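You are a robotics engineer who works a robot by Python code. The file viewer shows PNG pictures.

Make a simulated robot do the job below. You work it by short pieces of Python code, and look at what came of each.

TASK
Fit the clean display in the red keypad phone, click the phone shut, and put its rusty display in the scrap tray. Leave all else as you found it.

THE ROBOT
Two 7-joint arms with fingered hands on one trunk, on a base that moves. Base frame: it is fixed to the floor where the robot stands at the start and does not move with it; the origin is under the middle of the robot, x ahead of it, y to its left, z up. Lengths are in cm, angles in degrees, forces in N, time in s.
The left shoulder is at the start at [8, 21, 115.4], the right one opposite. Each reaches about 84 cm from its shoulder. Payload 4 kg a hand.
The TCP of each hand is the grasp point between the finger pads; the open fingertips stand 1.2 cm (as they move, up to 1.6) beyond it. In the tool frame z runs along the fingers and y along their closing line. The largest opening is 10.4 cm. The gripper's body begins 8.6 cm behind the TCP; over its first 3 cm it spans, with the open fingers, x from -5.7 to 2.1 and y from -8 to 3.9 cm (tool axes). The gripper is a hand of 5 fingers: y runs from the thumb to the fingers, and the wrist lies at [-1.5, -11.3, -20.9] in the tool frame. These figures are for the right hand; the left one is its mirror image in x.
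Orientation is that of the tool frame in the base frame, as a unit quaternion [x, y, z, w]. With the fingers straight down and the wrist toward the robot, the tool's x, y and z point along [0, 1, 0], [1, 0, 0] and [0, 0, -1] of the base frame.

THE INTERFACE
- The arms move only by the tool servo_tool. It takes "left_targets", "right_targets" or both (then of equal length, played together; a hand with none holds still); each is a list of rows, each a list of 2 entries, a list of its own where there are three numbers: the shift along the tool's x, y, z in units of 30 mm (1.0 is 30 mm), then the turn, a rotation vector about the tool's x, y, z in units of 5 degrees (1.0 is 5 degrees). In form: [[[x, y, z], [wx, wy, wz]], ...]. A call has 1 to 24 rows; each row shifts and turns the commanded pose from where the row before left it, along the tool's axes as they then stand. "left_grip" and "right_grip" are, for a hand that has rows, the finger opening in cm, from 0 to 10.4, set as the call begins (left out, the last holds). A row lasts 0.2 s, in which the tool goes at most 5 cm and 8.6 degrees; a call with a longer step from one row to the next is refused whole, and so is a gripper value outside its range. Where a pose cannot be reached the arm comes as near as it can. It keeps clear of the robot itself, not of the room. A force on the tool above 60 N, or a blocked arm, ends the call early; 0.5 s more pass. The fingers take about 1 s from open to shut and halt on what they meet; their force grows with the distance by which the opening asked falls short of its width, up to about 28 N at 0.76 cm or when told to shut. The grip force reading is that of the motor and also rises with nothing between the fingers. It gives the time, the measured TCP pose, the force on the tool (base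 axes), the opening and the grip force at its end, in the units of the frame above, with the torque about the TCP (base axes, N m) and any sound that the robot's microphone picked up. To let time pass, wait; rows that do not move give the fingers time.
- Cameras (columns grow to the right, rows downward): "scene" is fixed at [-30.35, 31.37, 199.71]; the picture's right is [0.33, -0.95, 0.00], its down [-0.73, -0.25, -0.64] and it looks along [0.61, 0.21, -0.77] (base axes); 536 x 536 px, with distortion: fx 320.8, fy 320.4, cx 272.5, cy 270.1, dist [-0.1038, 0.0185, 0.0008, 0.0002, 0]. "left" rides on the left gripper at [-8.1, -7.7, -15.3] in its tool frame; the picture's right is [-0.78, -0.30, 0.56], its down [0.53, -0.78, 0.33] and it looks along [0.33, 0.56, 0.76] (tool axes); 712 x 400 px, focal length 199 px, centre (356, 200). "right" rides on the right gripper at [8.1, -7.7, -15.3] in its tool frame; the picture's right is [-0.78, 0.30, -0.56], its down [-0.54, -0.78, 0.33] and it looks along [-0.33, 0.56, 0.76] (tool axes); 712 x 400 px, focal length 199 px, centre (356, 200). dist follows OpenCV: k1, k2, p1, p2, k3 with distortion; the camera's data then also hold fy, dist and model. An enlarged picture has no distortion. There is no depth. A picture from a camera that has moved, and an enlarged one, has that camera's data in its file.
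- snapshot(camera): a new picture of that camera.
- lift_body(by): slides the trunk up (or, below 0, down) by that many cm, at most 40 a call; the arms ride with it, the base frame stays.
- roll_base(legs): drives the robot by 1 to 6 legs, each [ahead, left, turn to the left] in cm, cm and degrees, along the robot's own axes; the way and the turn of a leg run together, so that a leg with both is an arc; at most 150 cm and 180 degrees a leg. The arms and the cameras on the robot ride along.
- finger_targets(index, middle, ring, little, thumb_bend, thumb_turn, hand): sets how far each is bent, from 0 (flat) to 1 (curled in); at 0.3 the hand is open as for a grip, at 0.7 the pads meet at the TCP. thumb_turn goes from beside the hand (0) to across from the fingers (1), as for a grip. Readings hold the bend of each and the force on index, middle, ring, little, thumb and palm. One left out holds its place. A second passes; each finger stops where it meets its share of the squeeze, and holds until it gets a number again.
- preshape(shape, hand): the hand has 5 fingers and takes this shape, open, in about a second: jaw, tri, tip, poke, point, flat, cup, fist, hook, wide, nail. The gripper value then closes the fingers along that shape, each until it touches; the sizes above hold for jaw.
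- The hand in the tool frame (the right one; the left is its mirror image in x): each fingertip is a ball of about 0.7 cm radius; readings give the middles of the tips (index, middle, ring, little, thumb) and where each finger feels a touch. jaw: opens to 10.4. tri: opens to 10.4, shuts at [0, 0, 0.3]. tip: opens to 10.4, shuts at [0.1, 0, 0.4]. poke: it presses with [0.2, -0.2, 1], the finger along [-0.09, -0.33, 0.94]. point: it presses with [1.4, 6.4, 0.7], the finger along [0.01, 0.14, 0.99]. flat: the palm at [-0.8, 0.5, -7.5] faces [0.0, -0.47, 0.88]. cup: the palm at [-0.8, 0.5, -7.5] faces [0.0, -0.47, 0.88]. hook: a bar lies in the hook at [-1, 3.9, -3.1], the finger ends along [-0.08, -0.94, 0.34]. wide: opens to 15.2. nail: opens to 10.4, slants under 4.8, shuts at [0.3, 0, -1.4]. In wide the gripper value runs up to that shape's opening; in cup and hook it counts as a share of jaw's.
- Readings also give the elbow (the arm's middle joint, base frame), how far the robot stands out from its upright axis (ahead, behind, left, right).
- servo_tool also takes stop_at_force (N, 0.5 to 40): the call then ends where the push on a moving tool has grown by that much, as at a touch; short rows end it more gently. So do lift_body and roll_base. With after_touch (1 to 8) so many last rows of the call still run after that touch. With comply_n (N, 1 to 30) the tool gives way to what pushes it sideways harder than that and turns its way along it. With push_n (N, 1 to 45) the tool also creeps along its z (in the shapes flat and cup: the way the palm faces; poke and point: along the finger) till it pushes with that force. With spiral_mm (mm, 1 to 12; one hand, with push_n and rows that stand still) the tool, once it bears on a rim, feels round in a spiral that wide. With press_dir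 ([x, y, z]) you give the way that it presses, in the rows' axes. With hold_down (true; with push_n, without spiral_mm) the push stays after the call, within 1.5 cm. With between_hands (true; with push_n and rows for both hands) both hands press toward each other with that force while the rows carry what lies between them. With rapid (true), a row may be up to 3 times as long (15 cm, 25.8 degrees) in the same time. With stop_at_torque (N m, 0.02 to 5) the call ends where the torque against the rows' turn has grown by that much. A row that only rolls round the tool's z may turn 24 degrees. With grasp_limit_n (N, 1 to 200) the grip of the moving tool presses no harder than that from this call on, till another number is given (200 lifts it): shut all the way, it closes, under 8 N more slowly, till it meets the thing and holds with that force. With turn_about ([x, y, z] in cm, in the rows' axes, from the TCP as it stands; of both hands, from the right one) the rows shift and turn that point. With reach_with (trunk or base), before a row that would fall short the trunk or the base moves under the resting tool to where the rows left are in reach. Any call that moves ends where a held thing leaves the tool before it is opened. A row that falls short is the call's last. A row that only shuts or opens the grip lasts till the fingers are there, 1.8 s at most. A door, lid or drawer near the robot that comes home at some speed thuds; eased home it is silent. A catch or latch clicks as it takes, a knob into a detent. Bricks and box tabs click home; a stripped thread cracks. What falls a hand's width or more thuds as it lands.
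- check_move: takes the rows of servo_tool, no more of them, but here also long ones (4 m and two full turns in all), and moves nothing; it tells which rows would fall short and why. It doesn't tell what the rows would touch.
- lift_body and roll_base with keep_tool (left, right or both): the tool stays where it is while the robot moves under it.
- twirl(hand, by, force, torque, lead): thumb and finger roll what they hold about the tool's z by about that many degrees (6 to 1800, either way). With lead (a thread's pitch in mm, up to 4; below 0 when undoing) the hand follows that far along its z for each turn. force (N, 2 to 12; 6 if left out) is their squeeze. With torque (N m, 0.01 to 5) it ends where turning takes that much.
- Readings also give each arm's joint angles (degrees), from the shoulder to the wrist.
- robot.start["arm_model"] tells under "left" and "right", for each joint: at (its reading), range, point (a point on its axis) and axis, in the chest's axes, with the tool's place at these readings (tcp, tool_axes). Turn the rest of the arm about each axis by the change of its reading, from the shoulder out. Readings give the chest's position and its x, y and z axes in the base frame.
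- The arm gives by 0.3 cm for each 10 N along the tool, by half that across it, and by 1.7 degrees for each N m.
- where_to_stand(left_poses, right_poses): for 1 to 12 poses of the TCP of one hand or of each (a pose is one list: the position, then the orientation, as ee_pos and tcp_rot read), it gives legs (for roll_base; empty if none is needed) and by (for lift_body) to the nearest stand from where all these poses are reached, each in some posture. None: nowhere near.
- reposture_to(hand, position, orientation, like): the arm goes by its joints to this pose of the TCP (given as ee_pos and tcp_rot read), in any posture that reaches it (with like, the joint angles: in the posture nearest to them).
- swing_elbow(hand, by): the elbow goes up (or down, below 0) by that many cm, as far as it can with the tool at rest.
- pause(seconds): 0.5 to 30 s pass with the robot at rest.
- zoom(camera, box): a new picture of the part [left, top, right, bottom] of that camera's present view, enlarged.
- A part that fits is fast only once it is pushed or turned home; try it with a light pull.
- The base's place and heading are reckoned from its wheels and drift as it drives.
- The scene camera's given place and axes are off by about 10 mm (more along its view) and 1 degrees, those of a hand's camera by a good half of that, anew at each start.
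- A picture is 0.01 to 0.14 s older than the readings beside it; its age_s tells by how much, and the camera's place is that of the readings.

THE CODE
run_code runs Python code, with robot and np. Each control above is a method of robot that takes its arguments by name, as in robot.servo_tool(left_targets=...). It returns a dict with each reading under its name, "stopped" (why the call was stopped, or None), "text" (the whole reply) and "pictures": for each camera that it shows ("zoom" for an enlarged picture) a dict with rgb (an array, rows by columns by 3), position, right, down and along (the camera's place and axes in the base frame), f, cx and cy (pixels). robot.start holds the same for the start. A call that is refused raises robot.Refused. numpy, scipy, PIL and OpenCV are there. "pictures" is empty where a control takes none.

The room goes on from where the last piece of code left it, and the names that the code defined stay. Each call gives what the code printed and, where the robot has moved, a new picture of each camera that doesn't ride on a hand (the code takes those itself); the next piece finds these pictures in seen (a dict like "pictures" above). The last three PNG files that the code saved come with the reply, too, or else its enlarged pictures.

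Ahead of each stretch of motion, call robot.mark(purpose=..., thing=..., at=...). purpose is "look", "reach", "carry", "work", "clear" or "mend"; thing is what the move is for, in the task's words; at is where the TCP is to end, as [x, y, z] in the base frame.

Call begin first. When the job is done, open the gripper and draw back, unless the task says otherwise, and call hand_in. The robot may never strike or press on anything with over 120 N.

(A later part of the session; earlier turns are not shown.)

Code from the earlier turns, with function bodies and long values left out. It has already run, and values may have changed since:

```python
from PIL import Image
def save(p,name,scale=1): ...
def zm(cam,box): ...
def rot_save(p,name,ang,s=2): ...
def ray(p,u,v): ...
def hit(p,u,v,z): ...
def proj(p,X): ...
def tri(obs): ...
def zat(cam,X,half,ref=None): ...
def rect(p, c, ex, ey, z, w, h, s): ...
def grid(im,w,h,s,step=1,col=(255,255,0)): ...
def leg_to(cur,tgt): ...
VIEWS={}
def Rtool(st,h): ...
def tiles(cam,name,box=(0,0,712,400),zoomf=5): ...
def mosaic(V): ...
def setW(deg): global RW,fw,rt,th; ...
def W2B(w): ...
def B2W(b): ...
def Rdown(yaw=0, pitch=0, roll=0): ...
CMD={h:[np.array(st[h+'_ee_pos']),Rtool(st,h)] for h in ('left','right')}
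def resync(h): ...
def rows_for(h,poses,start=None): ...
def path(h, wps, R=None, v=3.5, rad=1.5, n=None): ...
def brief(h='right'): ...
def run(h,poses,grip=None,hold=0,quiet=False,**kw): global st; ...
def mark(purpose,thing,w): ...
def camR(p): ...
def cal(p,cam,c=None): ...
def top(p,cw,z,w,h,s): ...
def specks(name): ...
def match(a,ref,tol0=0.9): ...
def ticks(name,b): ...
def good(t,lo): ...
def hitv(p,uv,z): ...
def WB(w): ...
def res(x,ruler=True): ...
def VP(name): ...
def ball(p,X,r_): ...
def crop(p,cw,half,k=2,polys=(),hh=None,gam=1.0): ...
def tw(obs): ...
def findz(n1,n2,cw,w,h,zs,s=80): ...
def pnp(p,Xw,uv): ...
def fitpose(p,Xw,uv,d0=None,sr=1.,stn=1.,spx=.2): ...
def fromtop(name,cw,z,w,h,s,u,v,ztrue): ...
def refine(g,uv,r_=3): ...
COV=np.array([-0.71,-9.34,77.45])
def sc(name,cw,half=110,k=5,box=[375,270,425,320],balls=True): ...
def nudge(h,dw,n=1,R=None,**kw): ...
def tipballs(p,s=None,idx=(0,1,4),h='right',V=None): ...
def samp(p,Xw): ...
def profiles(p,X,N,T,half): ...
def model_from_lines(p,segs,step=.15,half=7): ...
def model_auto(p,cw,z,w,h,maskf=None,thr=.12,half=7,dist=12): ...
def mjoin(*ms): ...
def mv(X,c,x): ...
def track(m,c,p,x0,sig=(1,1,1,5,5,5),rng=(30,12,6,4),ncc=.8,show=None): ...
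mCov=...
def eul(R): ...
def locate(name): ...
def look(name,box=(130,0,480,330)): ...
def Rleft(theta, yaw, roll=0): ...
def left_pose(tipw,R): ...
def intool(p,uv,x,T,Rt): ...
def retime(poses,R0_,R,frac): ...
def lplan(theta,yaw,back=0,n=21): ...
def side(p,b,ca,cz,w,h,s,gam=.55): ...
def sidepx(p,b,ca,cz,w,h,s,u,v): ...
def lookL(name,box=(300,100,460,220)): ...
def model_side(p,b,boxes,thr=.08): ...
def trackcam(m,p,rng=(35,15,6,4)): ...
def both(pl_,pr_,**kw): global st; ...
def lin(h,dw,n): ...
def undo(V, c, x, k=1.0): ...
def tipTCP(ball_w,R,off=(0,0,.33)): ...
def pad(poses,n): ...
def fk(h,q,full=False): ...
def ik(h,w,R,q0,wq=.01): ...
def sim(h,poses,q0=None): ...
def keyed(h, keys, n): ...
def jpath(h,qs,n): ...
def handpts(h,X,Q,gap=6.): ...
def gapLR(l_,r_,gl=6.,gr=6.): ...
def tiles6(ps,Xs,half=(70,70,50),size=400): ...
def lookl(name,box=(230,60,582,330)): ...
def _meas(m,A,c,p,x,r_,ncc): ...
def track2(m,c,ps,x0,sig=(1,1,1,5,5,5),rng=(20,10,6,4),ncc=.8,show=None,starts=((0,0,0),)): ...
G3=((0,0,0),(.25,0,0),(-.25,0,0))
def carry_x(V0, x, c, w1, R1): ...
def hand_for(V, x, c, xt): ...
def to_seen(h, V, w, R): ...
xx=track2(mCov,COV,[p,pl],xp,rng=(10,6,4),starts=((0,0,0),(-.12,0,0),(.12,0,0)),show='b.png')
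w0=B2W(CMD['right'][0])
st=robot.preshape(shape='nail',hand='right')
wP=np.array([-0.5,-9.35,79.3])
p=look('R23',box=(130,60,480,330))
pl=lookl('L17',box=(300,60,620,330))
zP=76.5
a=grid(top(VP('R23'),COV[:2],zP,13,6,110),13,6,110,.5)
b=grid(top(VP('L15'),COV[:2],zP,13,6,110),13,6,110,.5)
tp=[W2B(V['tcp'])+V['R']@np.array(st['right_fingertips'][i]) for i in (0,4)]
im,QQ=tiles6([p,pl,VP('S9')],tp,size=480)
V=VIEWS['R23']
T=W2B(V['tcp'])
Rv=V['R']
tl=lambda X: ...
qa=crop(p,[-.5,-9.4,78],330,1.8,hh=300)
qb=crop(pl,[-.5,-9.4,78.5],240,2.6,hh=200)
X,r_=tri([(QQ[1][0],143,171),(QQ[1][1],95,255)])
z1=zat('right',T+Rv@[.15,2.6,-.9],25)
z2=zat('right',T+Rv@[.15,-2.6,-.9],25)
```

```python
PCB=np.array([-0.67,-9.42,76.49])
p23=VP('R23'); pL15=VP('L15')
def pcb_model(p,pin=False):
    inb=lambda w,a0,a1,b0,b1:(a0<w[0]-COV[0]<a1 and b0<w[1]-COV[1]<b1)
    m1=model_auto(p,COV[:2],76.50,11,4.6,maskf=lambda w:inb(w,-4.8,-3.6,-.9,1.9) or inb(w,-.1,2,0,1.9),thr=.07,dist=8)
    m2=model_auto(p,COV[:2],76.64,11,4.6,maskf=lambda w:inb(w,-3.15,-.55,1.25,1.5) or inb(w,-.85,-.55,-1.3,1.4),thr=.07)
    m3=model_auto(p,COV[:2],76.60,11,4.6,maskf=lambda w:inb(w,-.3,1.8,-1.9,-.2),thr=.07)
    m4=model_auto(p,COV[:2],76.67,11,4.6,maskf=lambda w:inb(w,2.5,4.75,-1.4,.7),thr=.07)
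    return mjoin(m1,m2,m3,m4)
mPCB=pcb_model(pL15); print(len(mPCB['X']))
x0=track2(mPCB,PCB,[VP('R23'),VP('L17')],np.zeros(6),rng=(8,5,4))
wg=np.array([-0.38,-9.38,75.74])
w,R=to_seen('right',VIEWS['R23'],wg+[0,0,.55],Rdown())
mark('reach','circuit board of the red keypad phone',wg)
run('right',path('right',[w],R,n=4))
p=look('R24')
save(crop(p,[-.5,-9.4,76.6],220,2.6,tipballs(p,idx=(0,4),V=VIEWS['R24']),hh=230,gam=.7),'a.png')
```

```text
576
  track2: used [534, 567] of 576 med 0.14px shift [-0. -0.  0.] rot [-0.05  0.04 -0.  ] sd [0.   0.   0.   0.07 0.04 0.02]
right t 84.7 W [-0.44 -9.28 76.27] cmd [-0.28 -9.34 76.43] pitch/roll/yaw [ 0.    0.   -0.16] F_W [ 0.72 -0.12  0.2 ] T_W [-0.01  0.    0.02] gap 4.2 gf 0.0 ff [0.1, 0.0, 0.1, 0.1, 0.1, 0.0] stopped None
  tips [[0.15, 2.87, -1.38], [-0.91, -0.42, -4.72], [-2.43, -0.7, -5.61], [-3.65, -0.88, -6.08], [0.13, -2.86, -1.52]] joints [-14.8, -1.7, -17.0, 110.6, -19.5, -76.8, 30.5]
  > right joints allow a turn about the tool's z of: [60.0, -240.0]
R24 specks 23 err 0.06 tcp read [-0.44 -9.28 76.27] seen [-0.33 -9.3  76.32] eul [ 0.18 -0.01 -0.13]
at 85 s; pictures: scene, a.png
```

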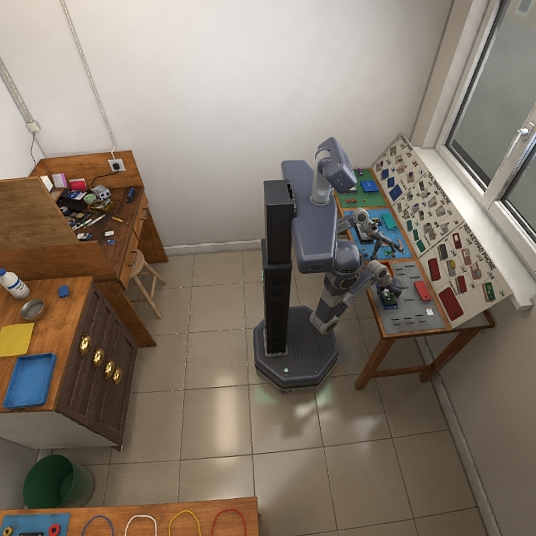

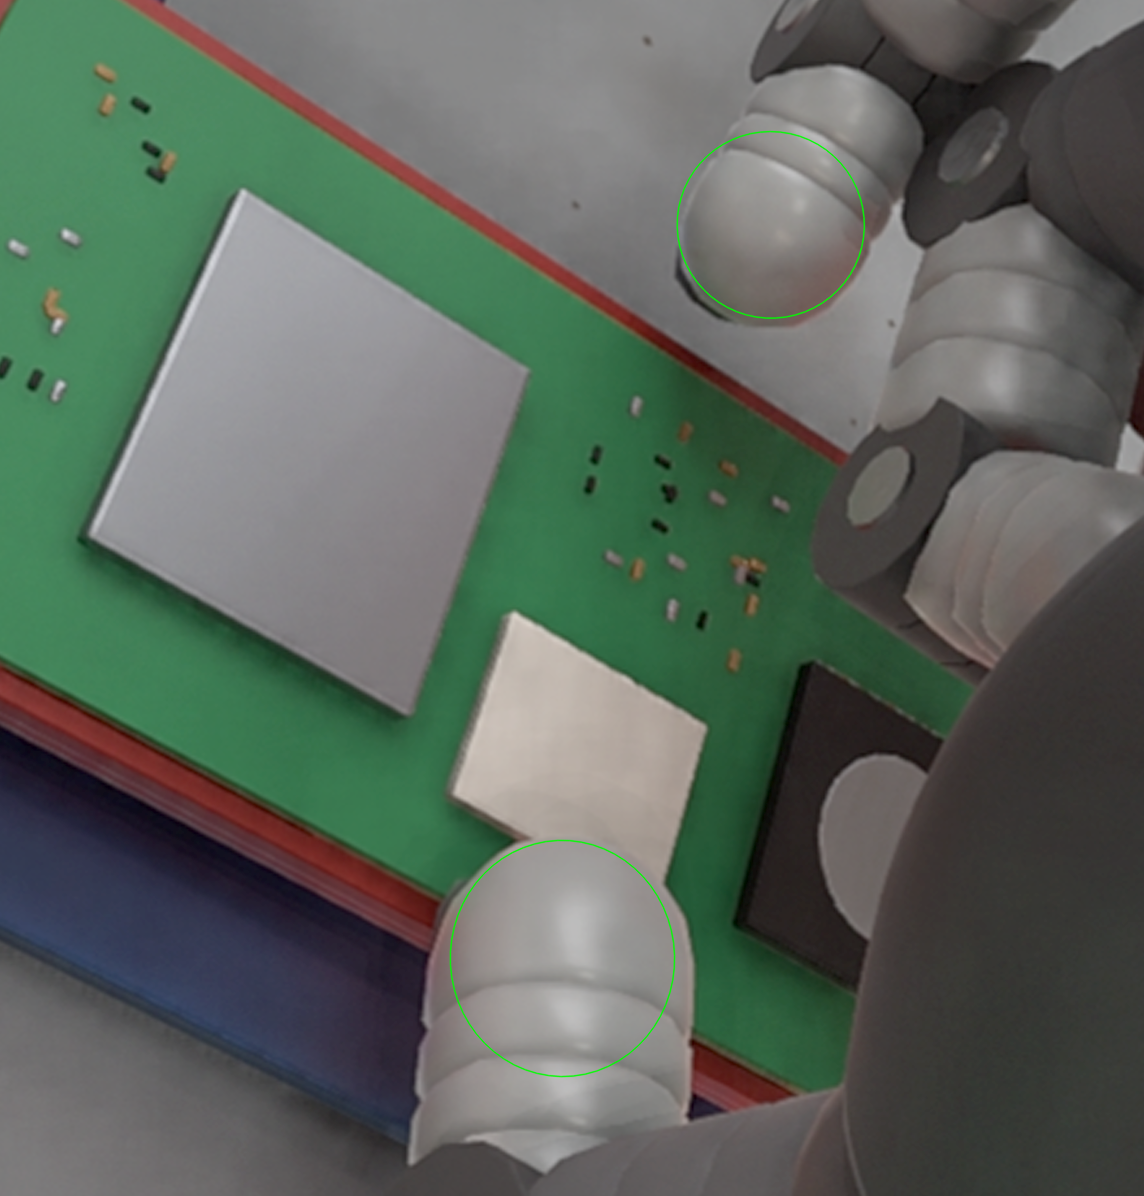

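```python
w0=B2W(CMD['right'][0]); R=CMD['right'][1]
run('right',[(W2B(w0+[-.02,-.08,-dz]),R) for dz in (.25,.4,.5,.6,.7,.8)],stop_at_force=2.5)
p=look('R25')
xP=track2(mPCB,PCB,[p],np.zeros(6),rng=(8,5,4),sig=(1,1,.03,.3,.3,2))
save(crop(p,[-.5,-9.4,76.6],200,2.6,hh=220,gam=.7),'a.png')
pl=lookl('L18',box=(300,100,560,330)); save(crop(pl,[-.5,-9.4,76.6],170,3.2,hh=150,gam=.7),'b.png')
```

```text
right t 86.5 W [-0.44 -9.26 75.72] cmd [-0.3  -9.42 75.63] pitch/roll/yaw [ 0.11 -0.03 -0.16] F_W [-0.04 -0.54  0.9 ] T_W [-0.01 -0.04  0.  ] gap 4.2 gf 0.0 ff [0.8, 0.0, 0.0, 0.1, 0.0, 0.0] stopped None
  tips [[0.15, 2.87, -1.38], [-0.91, -0.42, -4.72], [-2.43, -0.7, -5.61], [-3.65, -0.88, -6.08], [0.13, -2.86, -1.52]] joints [-14.7, -2.1, -17.0, 109.8, -19.7, -75.6, 30.9]
  > right_touch: [[0.52, 2.43, -0.68], -, -, -, -]
  > right joints allow a turn about the tool's z of: [60.0, -240.0]
R25 specks 22 err 0.06 tcp read [-0.44 -9.26 75.72] seen [-0.37 -9.31 75.69] eul [ 0.21 -0.   -0.11]
  track2: used [457] of 576 med 0.29px shift [ 0.01  0.08 -0.01] rot [-0.14 -0.07 -0.09] sd [0.   0.   0.01 0.09 0.08 0.05]
L18 specks 29 err 0.05 tcp read [-15.01  -9.02  85.03] seen [-14.92  -9.14  84.98] eul [ -0.25 -35.07   0.2 ]
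at 86 s; pictures: scene, a.png, b.png
```

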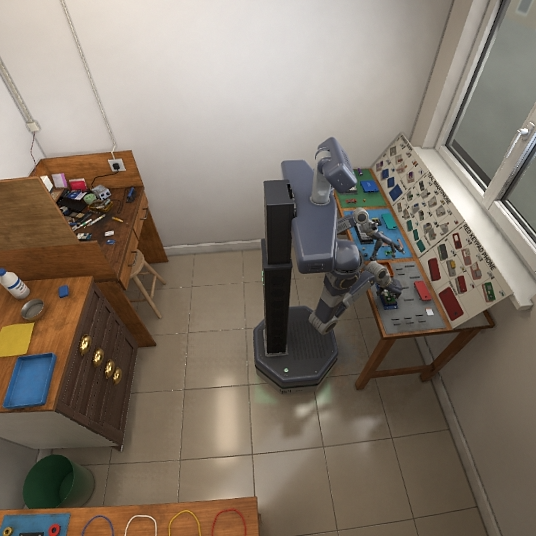

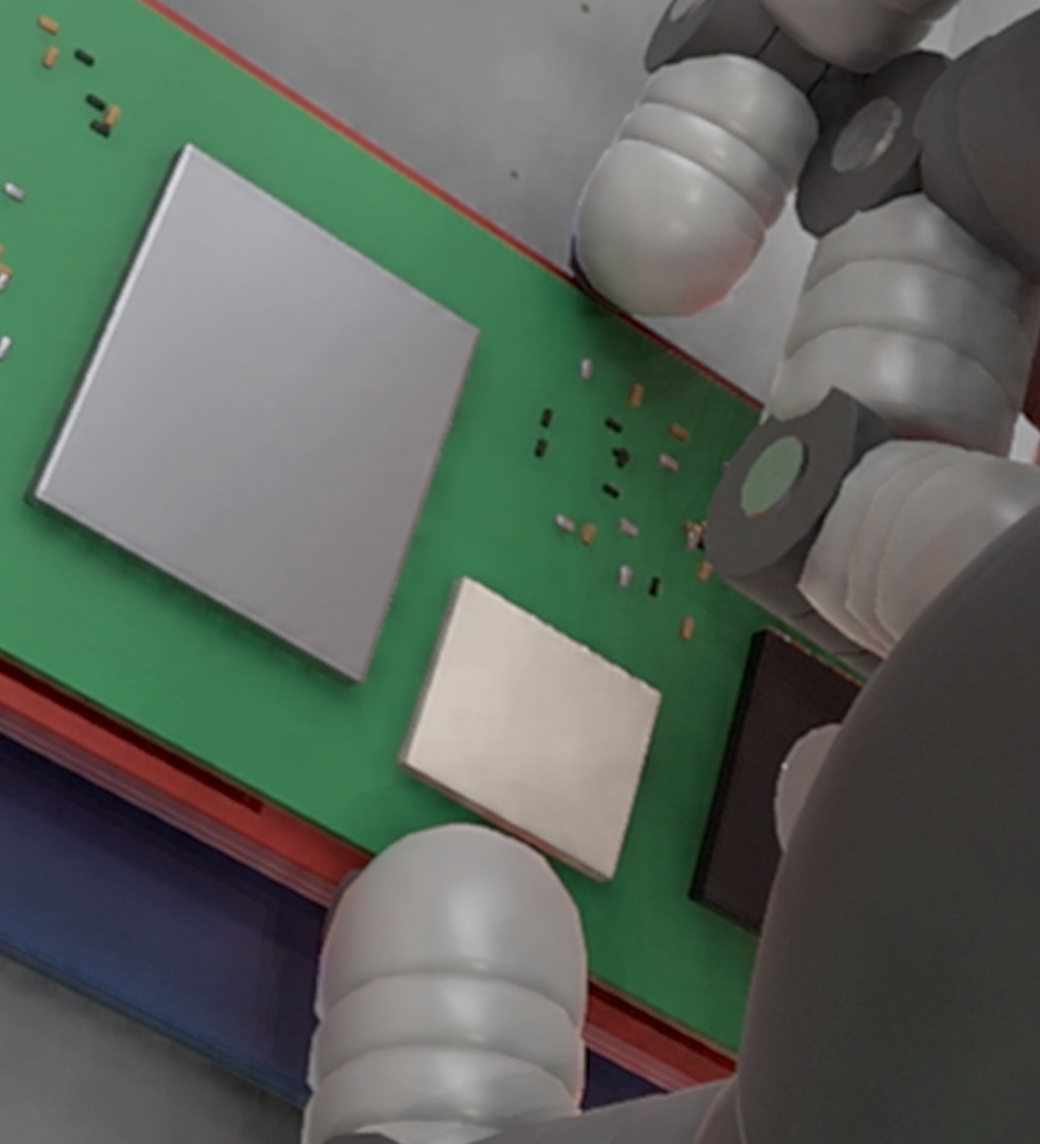

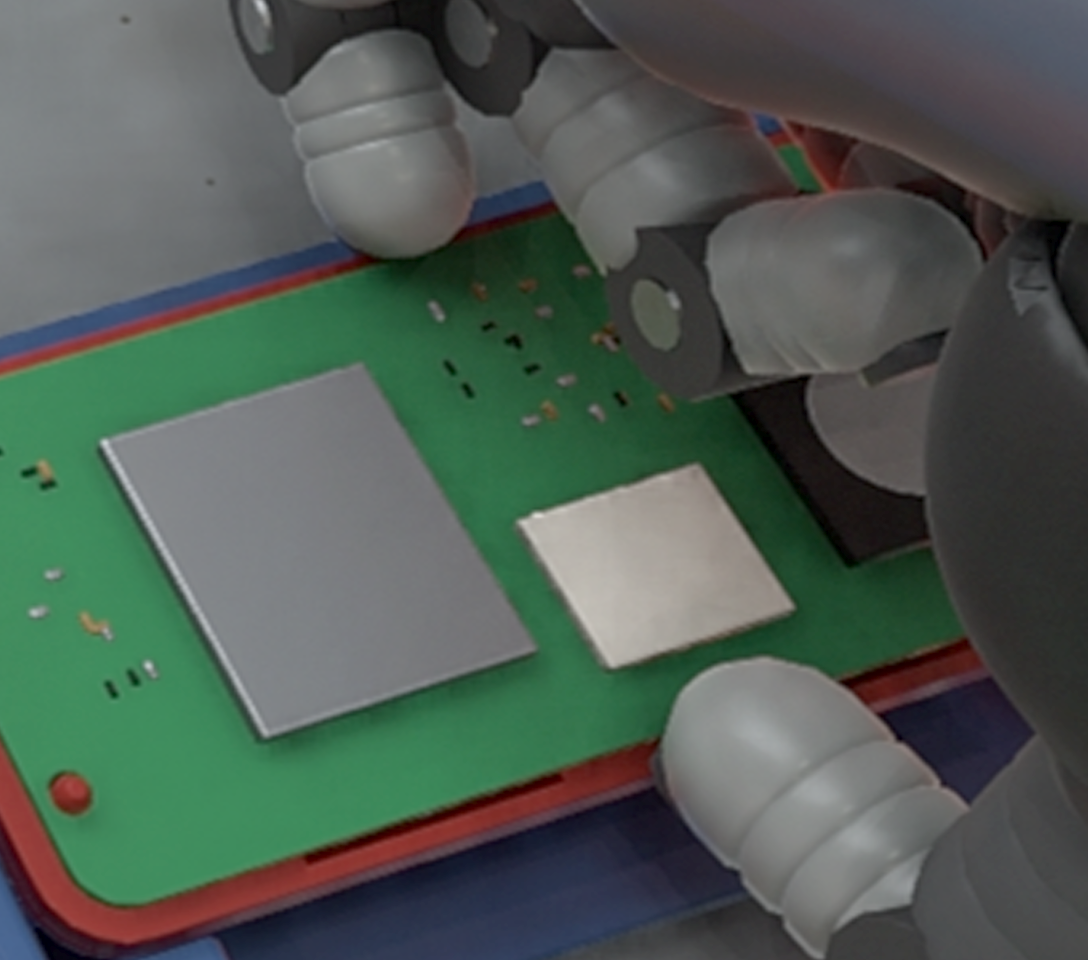

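```python
mark('work','circuit board of the red keypad phone',[-0.37,-9.36,75.68])
nudge('right',[0,-.05,0],hold=1,push_n=2.5)
ff=st['right_finger forces']
if ff[0]>.3 and ff[4]>.3:
    run('right',[],grip=0,hold=3,grasp_limit_n=5,push_n=2)
p=look('R26')
xP=track2(mPCB,PCB,[p],xP,rng=(10,5,4),sig=(1,1,.3,2,2,2))
save(crop(p,[-.5,-9.4,76.6],200,2.4,hh=220,gam=.7),'a.png')
```

```text
right t 87.0 W [-0.46 -9.27 75.72] cmd [-0.46 -9.27 75.72] pitch/roll/yaw [0.25 0.06 0.07] F_W [-0.4  -0.14  3.  ] T_W [0.04 0.04 0.02] gap 4.19 gf 0.1 ff [2.5, 0.1, 0.1, 0.1, 0.2, 0.0] stopped None
  tips [[0.15, 2.87, -1.38], [-0.91, -0.42, -4.72], [-2.43, -0.7, -5.61], [-3.65, -0.88, -6.08], [0.13, -2.86, -1.52]] joints [-14.8, -2.2, -17.0, 109.7, -19.8, -75.3, 31.0]
  > right_touch: [[0.5, 2.48, -0.65], -, -, -, -]
  > right joints allow a turn about the tool's z of: [60.0, -240.0]
R26 specks 21 err 0.03 tcp read [-0.46 -9.27 75.72] seen [-0.4  -9.32 75.69] eul [ 0.35  0.04 -0.1 ]
  track2: used [448] of 576 med 0.27px shift [ 0.    0.09 -0.  ] rot [-0.42 -0.09 -0.09] sd [0.   0.   0.01 0.09 0.08 0.05]
at 87 s; pictures: scene, a.png
```

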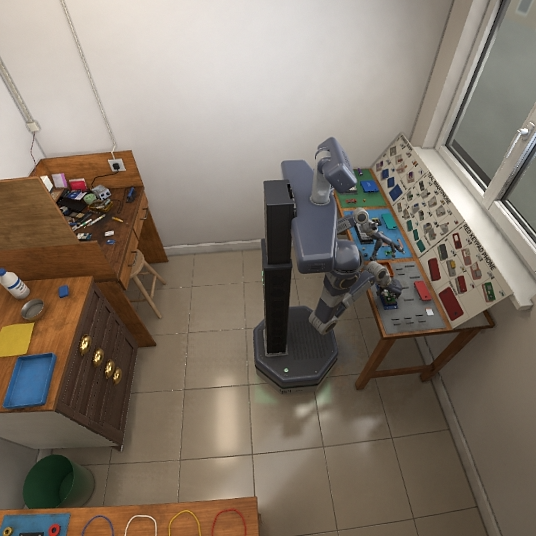

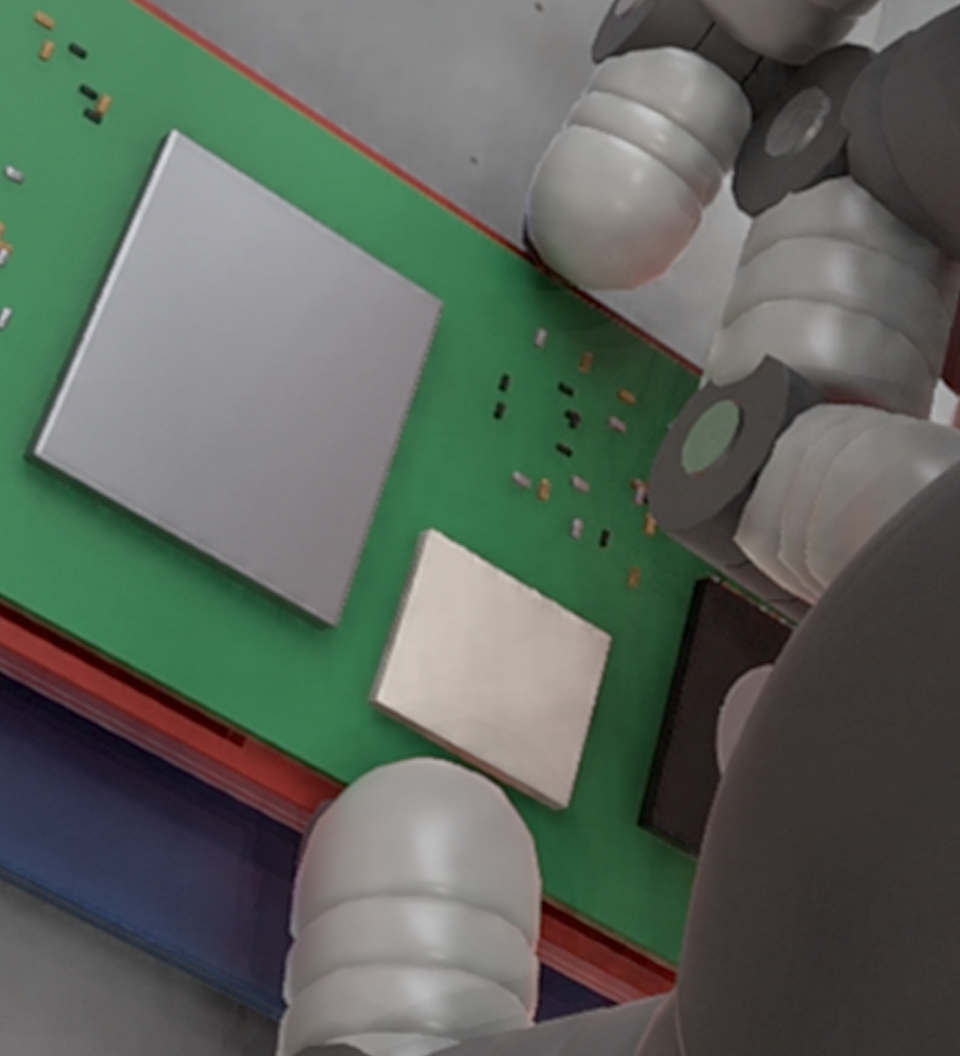

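```python
run('right',[],grip=0,hold=4,grasp_limit_n=5,push_n=2)
p=look('R27')
xP=track2(mPCB,PCB,[p],xP,rng=(10,5,4),sig=(1,1,.3,2,2,2))
save(crop(p,[-.5,-9.4,76.6],200,2.4,hh=220,gam=.7),'a.png')
```

```text
right t 88.3 W [-0.46 -9.28 75.75] cmd [-0.46 -9.28 75.75] pitch/roll/yaw [ 0.11 -0.03  0.07] F_W [1.29 0.6  1.7 ] T_W [ 0.01 -0.02  0.02] gap 4.04 gf 4.7 ff [6.0, 0.1, 0.0, 0.1, 4.5, 0.0] stopped None
  tips [[0.13, 2.64, -1.32], [-0.88, -0.4, -5.43], [-2.49, -0.71, -6.21], [-3.51, -0.83, -6.68], [0.1, -2.77, -1.5]] joints [-14.8, -2.1, -17.0, 109.8, -19.7, -75.6, 30.9]
  > right_mean force: [-0.05, -0.31, 2.53]
  > right_touch: [[-0.08, 2.26, -0.71], -, -, -, [-0.35, -2.26, -0.71]]
  > right joints allow a turn about the tool's z of: [60.0, -240.0]
R27 specks 21 err 0.04 tcp read [-0.46 -9.28 75.75] seen [-0.39 -9.34 75.73] eul [ 0.24 -0.02 -0.09]
  track2: used [468] of 576 med 0.29px shift [ 0.01  0.04 -0.01] rot [-0.16 -0.1  -0.16] sd [0.   0.   0.01 0.09 0.08 0.05]
at 88 s; pictures: scene, a.png
```

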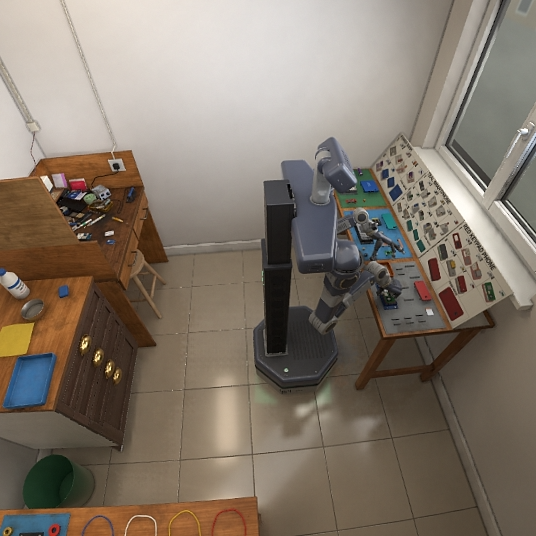

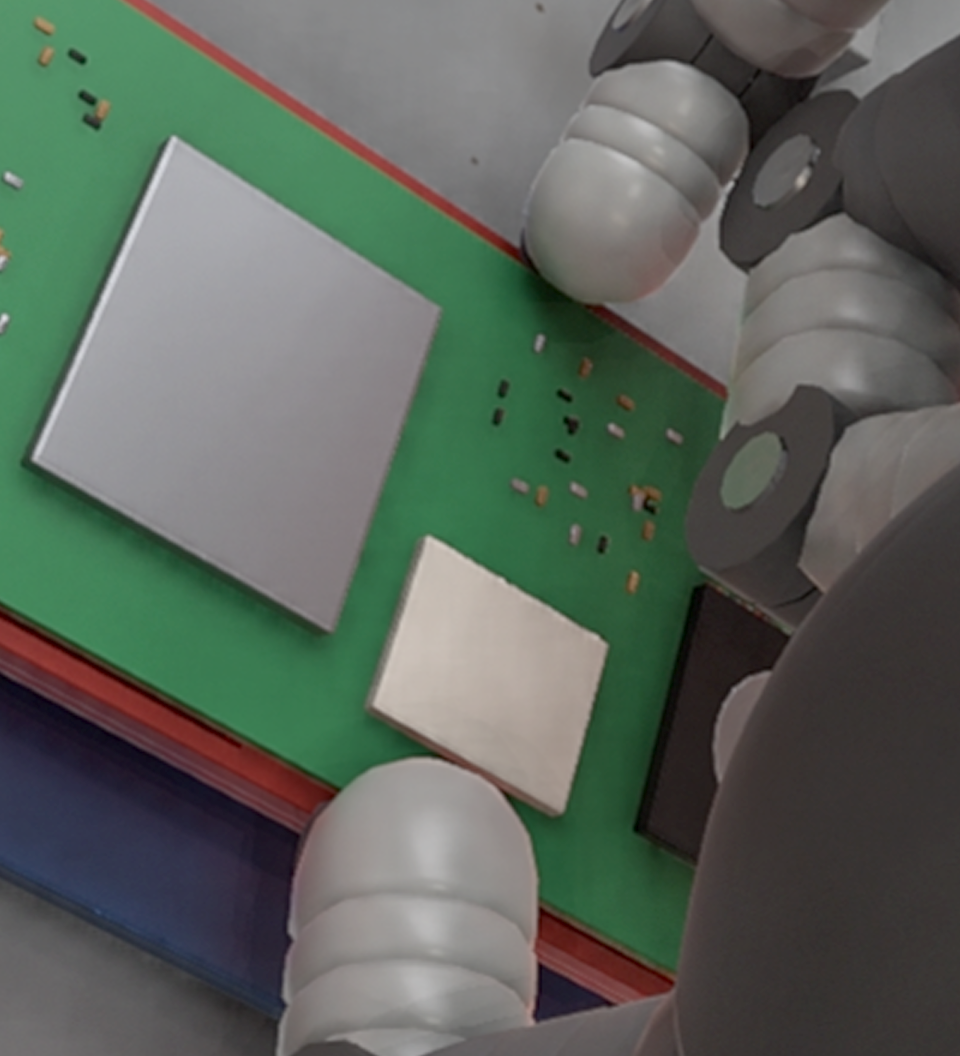

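```python
mark('work','circuit board of the red keypad phone',[-0.39,-9.34,77.3])
w0=B2W(CMD['right'][0]); R=CMD['right'][1]
run('right',[(W2B(w0+[0,0,dz]),R) for dz in (.2,.45,.9,1.6)],stop_at_force=6)
p=look('R28'); pl=lookl('L19',box=(300,100,560,330))
xp=carry_x(VIEWS['R27'],xP,PCB,VIEWS['R28']['tcp'],VIEWS['R28']['R']); print(xp)
xP2=track2(mPCB,PCB,[p,pl],xp,rng=(25,10,5,4),show='b.png')
```

```text
right t 89.6 W [-0.32 -9.48 77.2 ] cmd [-0.46 -9.28 77.35] pitch/roll/yaw [ 0.    0.   -0.05] F_W [0.34 0.94 0.2 ] T_W [-0.01 -0.    0.  ] gap 4.0 gf 5.5 ff [3.8, 0.1, 0.1, 0.1, 3.7, 0.0] stopped None
  tips [[0.13, 2.64, -1.32], [-0.91, -0.32, -5.71], [-2.52, -0.49, -6.35], [-3.68, -0.52, -6.92], [0.1, -2.77, -1.5]] joints [-14.9, -0.9, -17.2, 112.0, -19.2, -78.8, 30.1]
  > right_touch: [[-0.33, 2.31, -0.77], -, -, -, [-0.28, -2.25, -0.67]]
  > right joints allow a turn about the tool's z of: [60.0, -240.0]
R28 specks 22 err 0.03 tcp read [-0.32 -9.48 77.2 ] seen [-0.34 -9.41 77.24] eul [ 0.16 -0.01 -0.04]
L19 specks 26 err 0.05 tcp read [-15.01  -9.02  85.03] seen [-14.92  -9.14  84.98] eul [ -0.24 -35.07   0.19]
[ 0.05 -0.03  1.5  -0.23 -0.1  -0.1 ]
  track2: used [465, 478] of 576 med 0.20px shift [ 0.05 -0.02  1.45] rot [-0.86 -4.25 -0.22] sd [0.   0.   0.   0.08 0.05 0.03]
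at 90 s; pictures: scene, b.png
```

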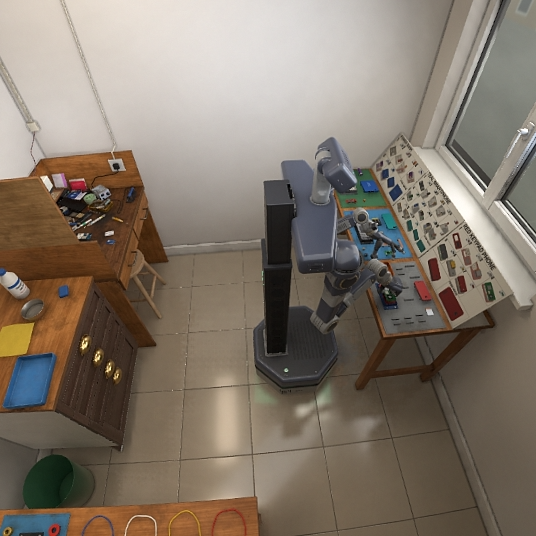

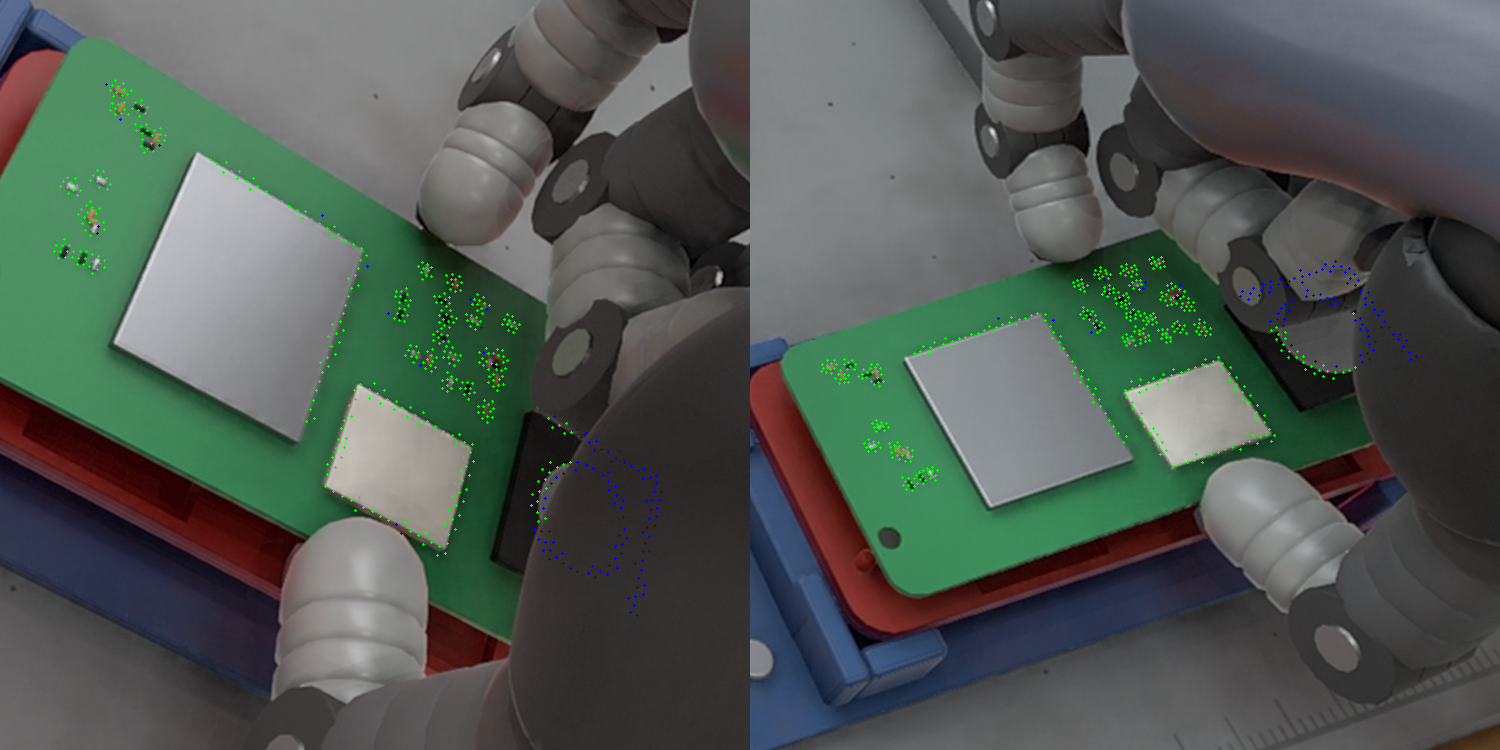

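```python
xtA=np.array([0.0,0.25-PCB[1],75.16-76.38,0,0,0])
xq=xP2.copy(); xq[3]=0
w,R=to_seen('right',VIEWS['R28'],*hand_for(VIEWS['R28'],xq,PCB,xtA)); print(w,eul(R))
mark('carry','circuit board of the red keypad phone',w)
w0=B2W(CMD['right'][0])
run('right',path('right',[w+[0,-1.2,3.1],w+[0,0,.8]],R,rad=2,n=8),quiet=True)
run('right',[(W2B(w+[0,0,dz]),R) for dz in (.45,.2,.05,-.08)],stop_at_force=1.5)
p=look('R29',box=(130,60,480,400)); pl=lookl('L20',box=(300,60,620,330))
xP3=track2(mPCB,PCB,[p,pl],xtA,rng=(30,15,6,4),show='b.png')
Image.fromarray(grid(top(pl,COV[:2],76.38,13,6,110),13,6,110,.5)).save('a.png')
```

```text
[-0.56  0.41 74.66] [0.12 4.23 0.28]
right t 93.0 W [-0.64  0.1  74.66] cmd [-0.64  0.1  74.66] pitch/roll/yaw [-0.21  4.16  0.42] F_W [-0.14  0.4   0.2 ] T_W [0.01 0.02 0.02] gap 4.0 gf 4.8 ff [3.8, 0.0, 0.0, 0.0, 3.7, 0.0] stopped stopped in row 4 (right hand): the force on the tool changed by as much as was asked; the commanded pose now lies on the row's line, as far along as the tool got
  tips [[0.13, 2.64, -1.32], [-0.91, -0.32, -5.71], [-2.52, -0.49, -6.35], [-3.68, -0.52, -6.92], [0.1, -2.77, -1.5]] joints [-10.3, 12.8, -12.6, 92.6, -8.1, -69.6, 24.8]
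  > right_touch: [[-0.34, 2.37, -0.68], -, -, -, [-0.34, -2.26, -0.71]]
  > right joints allow a turn about the tool's z of: [160.0, -190.0]
  > stopped in row 4 (right hand): the force on the tool changed by as much as was asked; the commanded pose now lies on the row's line, as far along as the tool got
R29 specks 14 err 0.03 tcp read [-0.64  0.1  74.66] seen [-0.51  0.37 74.67] eul [-0.19  4.25  0.31]
L20 specks 19 err 0.04 tcp read [-15.01  -9.01  85.02] seen [-14.93  -9.13  84.98] eul [ -0.27 -35.06   0.21]
  track2: used [470, 478] of 576 med 0.24px shift [-0.06  9.78 -1.1 ] rot [-1.25 -0.11  0.14] sd [0.   0.   0.01 0.08 0.06 0.04]
at 93 s; pictures: scene, b.png, a.png
```

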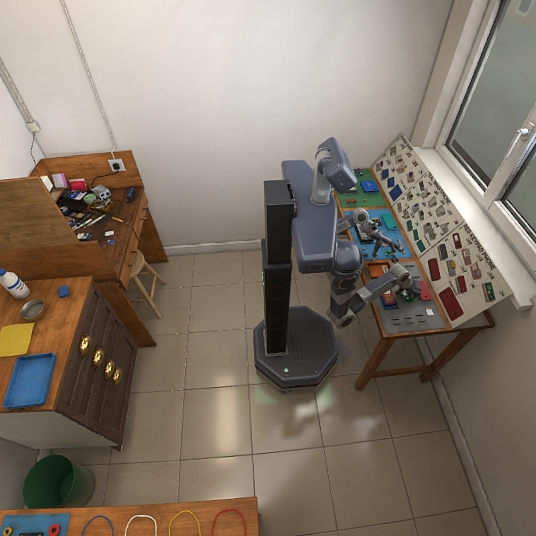

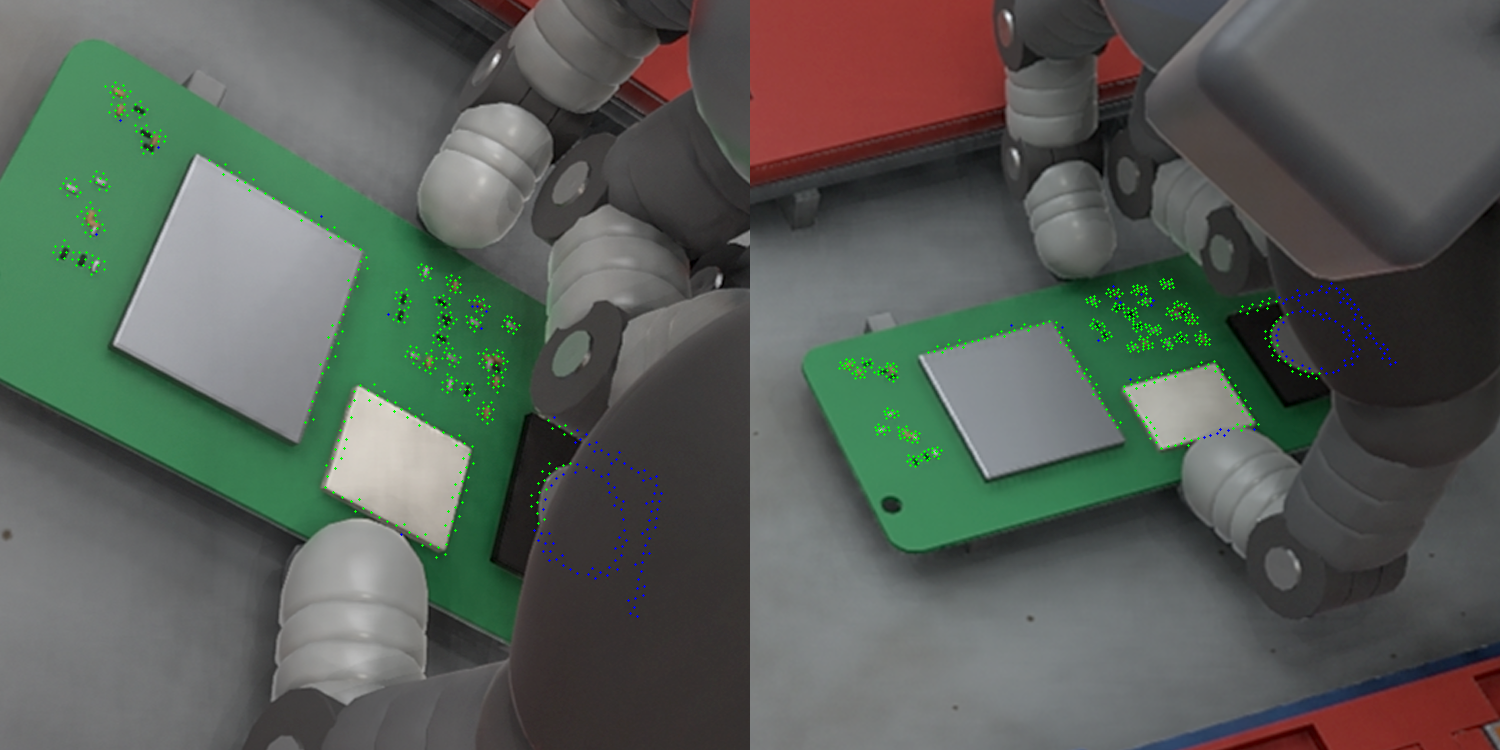

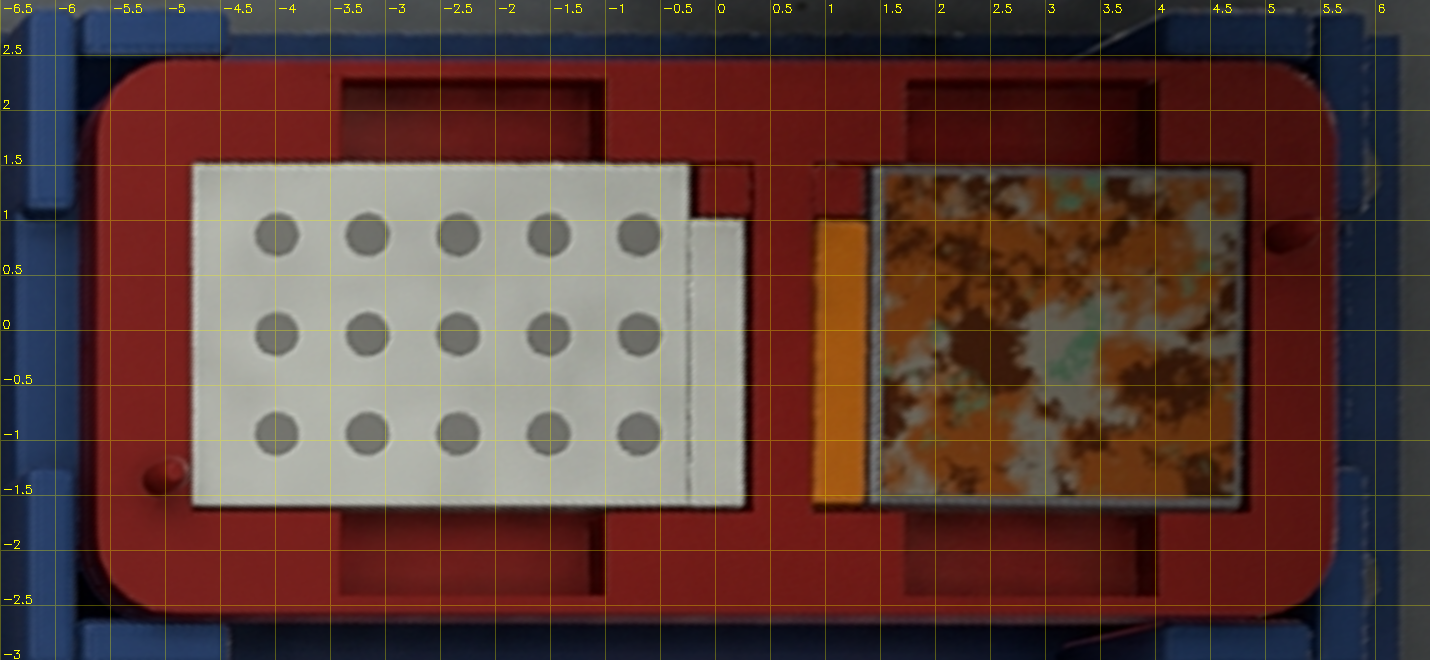

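```python
w0=B2W(CMD['right'][0])
mark('clear','circuit board of the red keypad phone',w0+[0,0,3.5])
nudge('right',[0.05,0.2,-.08],grip=4.6,hold=2,quiet=True)
RD=Rdown(yaw=-3.7); wD=np.array([10.5,8.27,75.6])
mark('reach','clean display',wD)
w0=B2W(CMD['right'][0])
run('right',path('right',[w0+[0,0,1.2],w0+[1,.6,3.8]],n=3),quiet=True)
run('right',path('right',[wD+[-1.5,-1,3],wD],RD,rad=3,n=7),grip=3.2)
p=look('R30',box=(130,60,480,400)); pl=lookl('L21',box=(300,60,620,330))
xA=track2(mPCB,PCB,[p,pl],xP3,rng=(20,10,6,4)); print(np.round(xA,2))
for n in ('R1','R29','L21'): print(n,findz('R30',n,(8.9,8.4),1.4,3.4,np.arange(74.2,75,.01)))
save(crop(p,[10.5,8.3,75.5],300,1.8,tipballs(p,idx=(0,4),V=VIEWS['R30']),hh=280,gam=.7),'a.png')
ims=[grid(top(VP(n),(10.5,8.3),74.55,5,4.4,100),5,4.4,100,.5) for n in ('R1','R30','L21')]
Image.fromarray(np.hstack(ims)).save('b.png')
ims=[grid(top(VP(n),(2.2,-9.4),76.36,6,5.6,110),6,5.6,110,.5) for n in ('R30','L21')]
Image.fromarray(np.hstack(ims)).save('c.png')
```

```text
right t 96.7 W [10.58  8.65 75.55] cmd [10.5   8.27 75.6 ] pitch/roll/yaw [-0.18  0.27 -3.8 ] F_W [-0.05  0.58 -0.5 ] T_W [ 0.02 -0.02  0.02] gap 3.16 gf 0.1 ff [0.1, 0.0, 0.0, 0.1, 0.0, 0.0] stopped None
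  tips [[0.17, 2.28, -1.41], [-0.92, -0.47, -4.67], [-2.45, -0.62, -5.48], [-3.73, -0.7, -6.15], [0.19, -2.44, -1.59]] joints [0.3, 24.4, -6.4, 79.9, -3.5, -67.6, 10.5]
  > right joints allow a turn about the tool's z of: [110.0, -120.0]
R30 specks 19 err 0.11 tcp read [10.58  8.65 75.55] seen [10.74  8.8  75.64] eul [-0.01  0.29 -3.83]
L21 specks 32 err 0.04 tcp read [-14.99  -9.02  85.03] seen [-14.9   -9.13  84.99] eul [ -0.27 -35.06   0.21]
  track2: used [385, 567] of 576 med 0.30px shift [-0.01  9.93 -1.15] rot [0.13 0.03 0.37] sd [0.   0.   0.   0.1  0.03 0.02]
[-0.01  9.93 -1.15  0.13  0.03  0.37]
R1 (np.float64(74.50000000000016), np.float64(0.9051636325195099))
R29 (np.float64(74.50000000000016), np.float64(0.014817946763987986))
L21 (np.float64(74.47000000000014), np.float64(0.818950541415985))
at 97 s; pictures: scene, a.png, b.png, c.png
```

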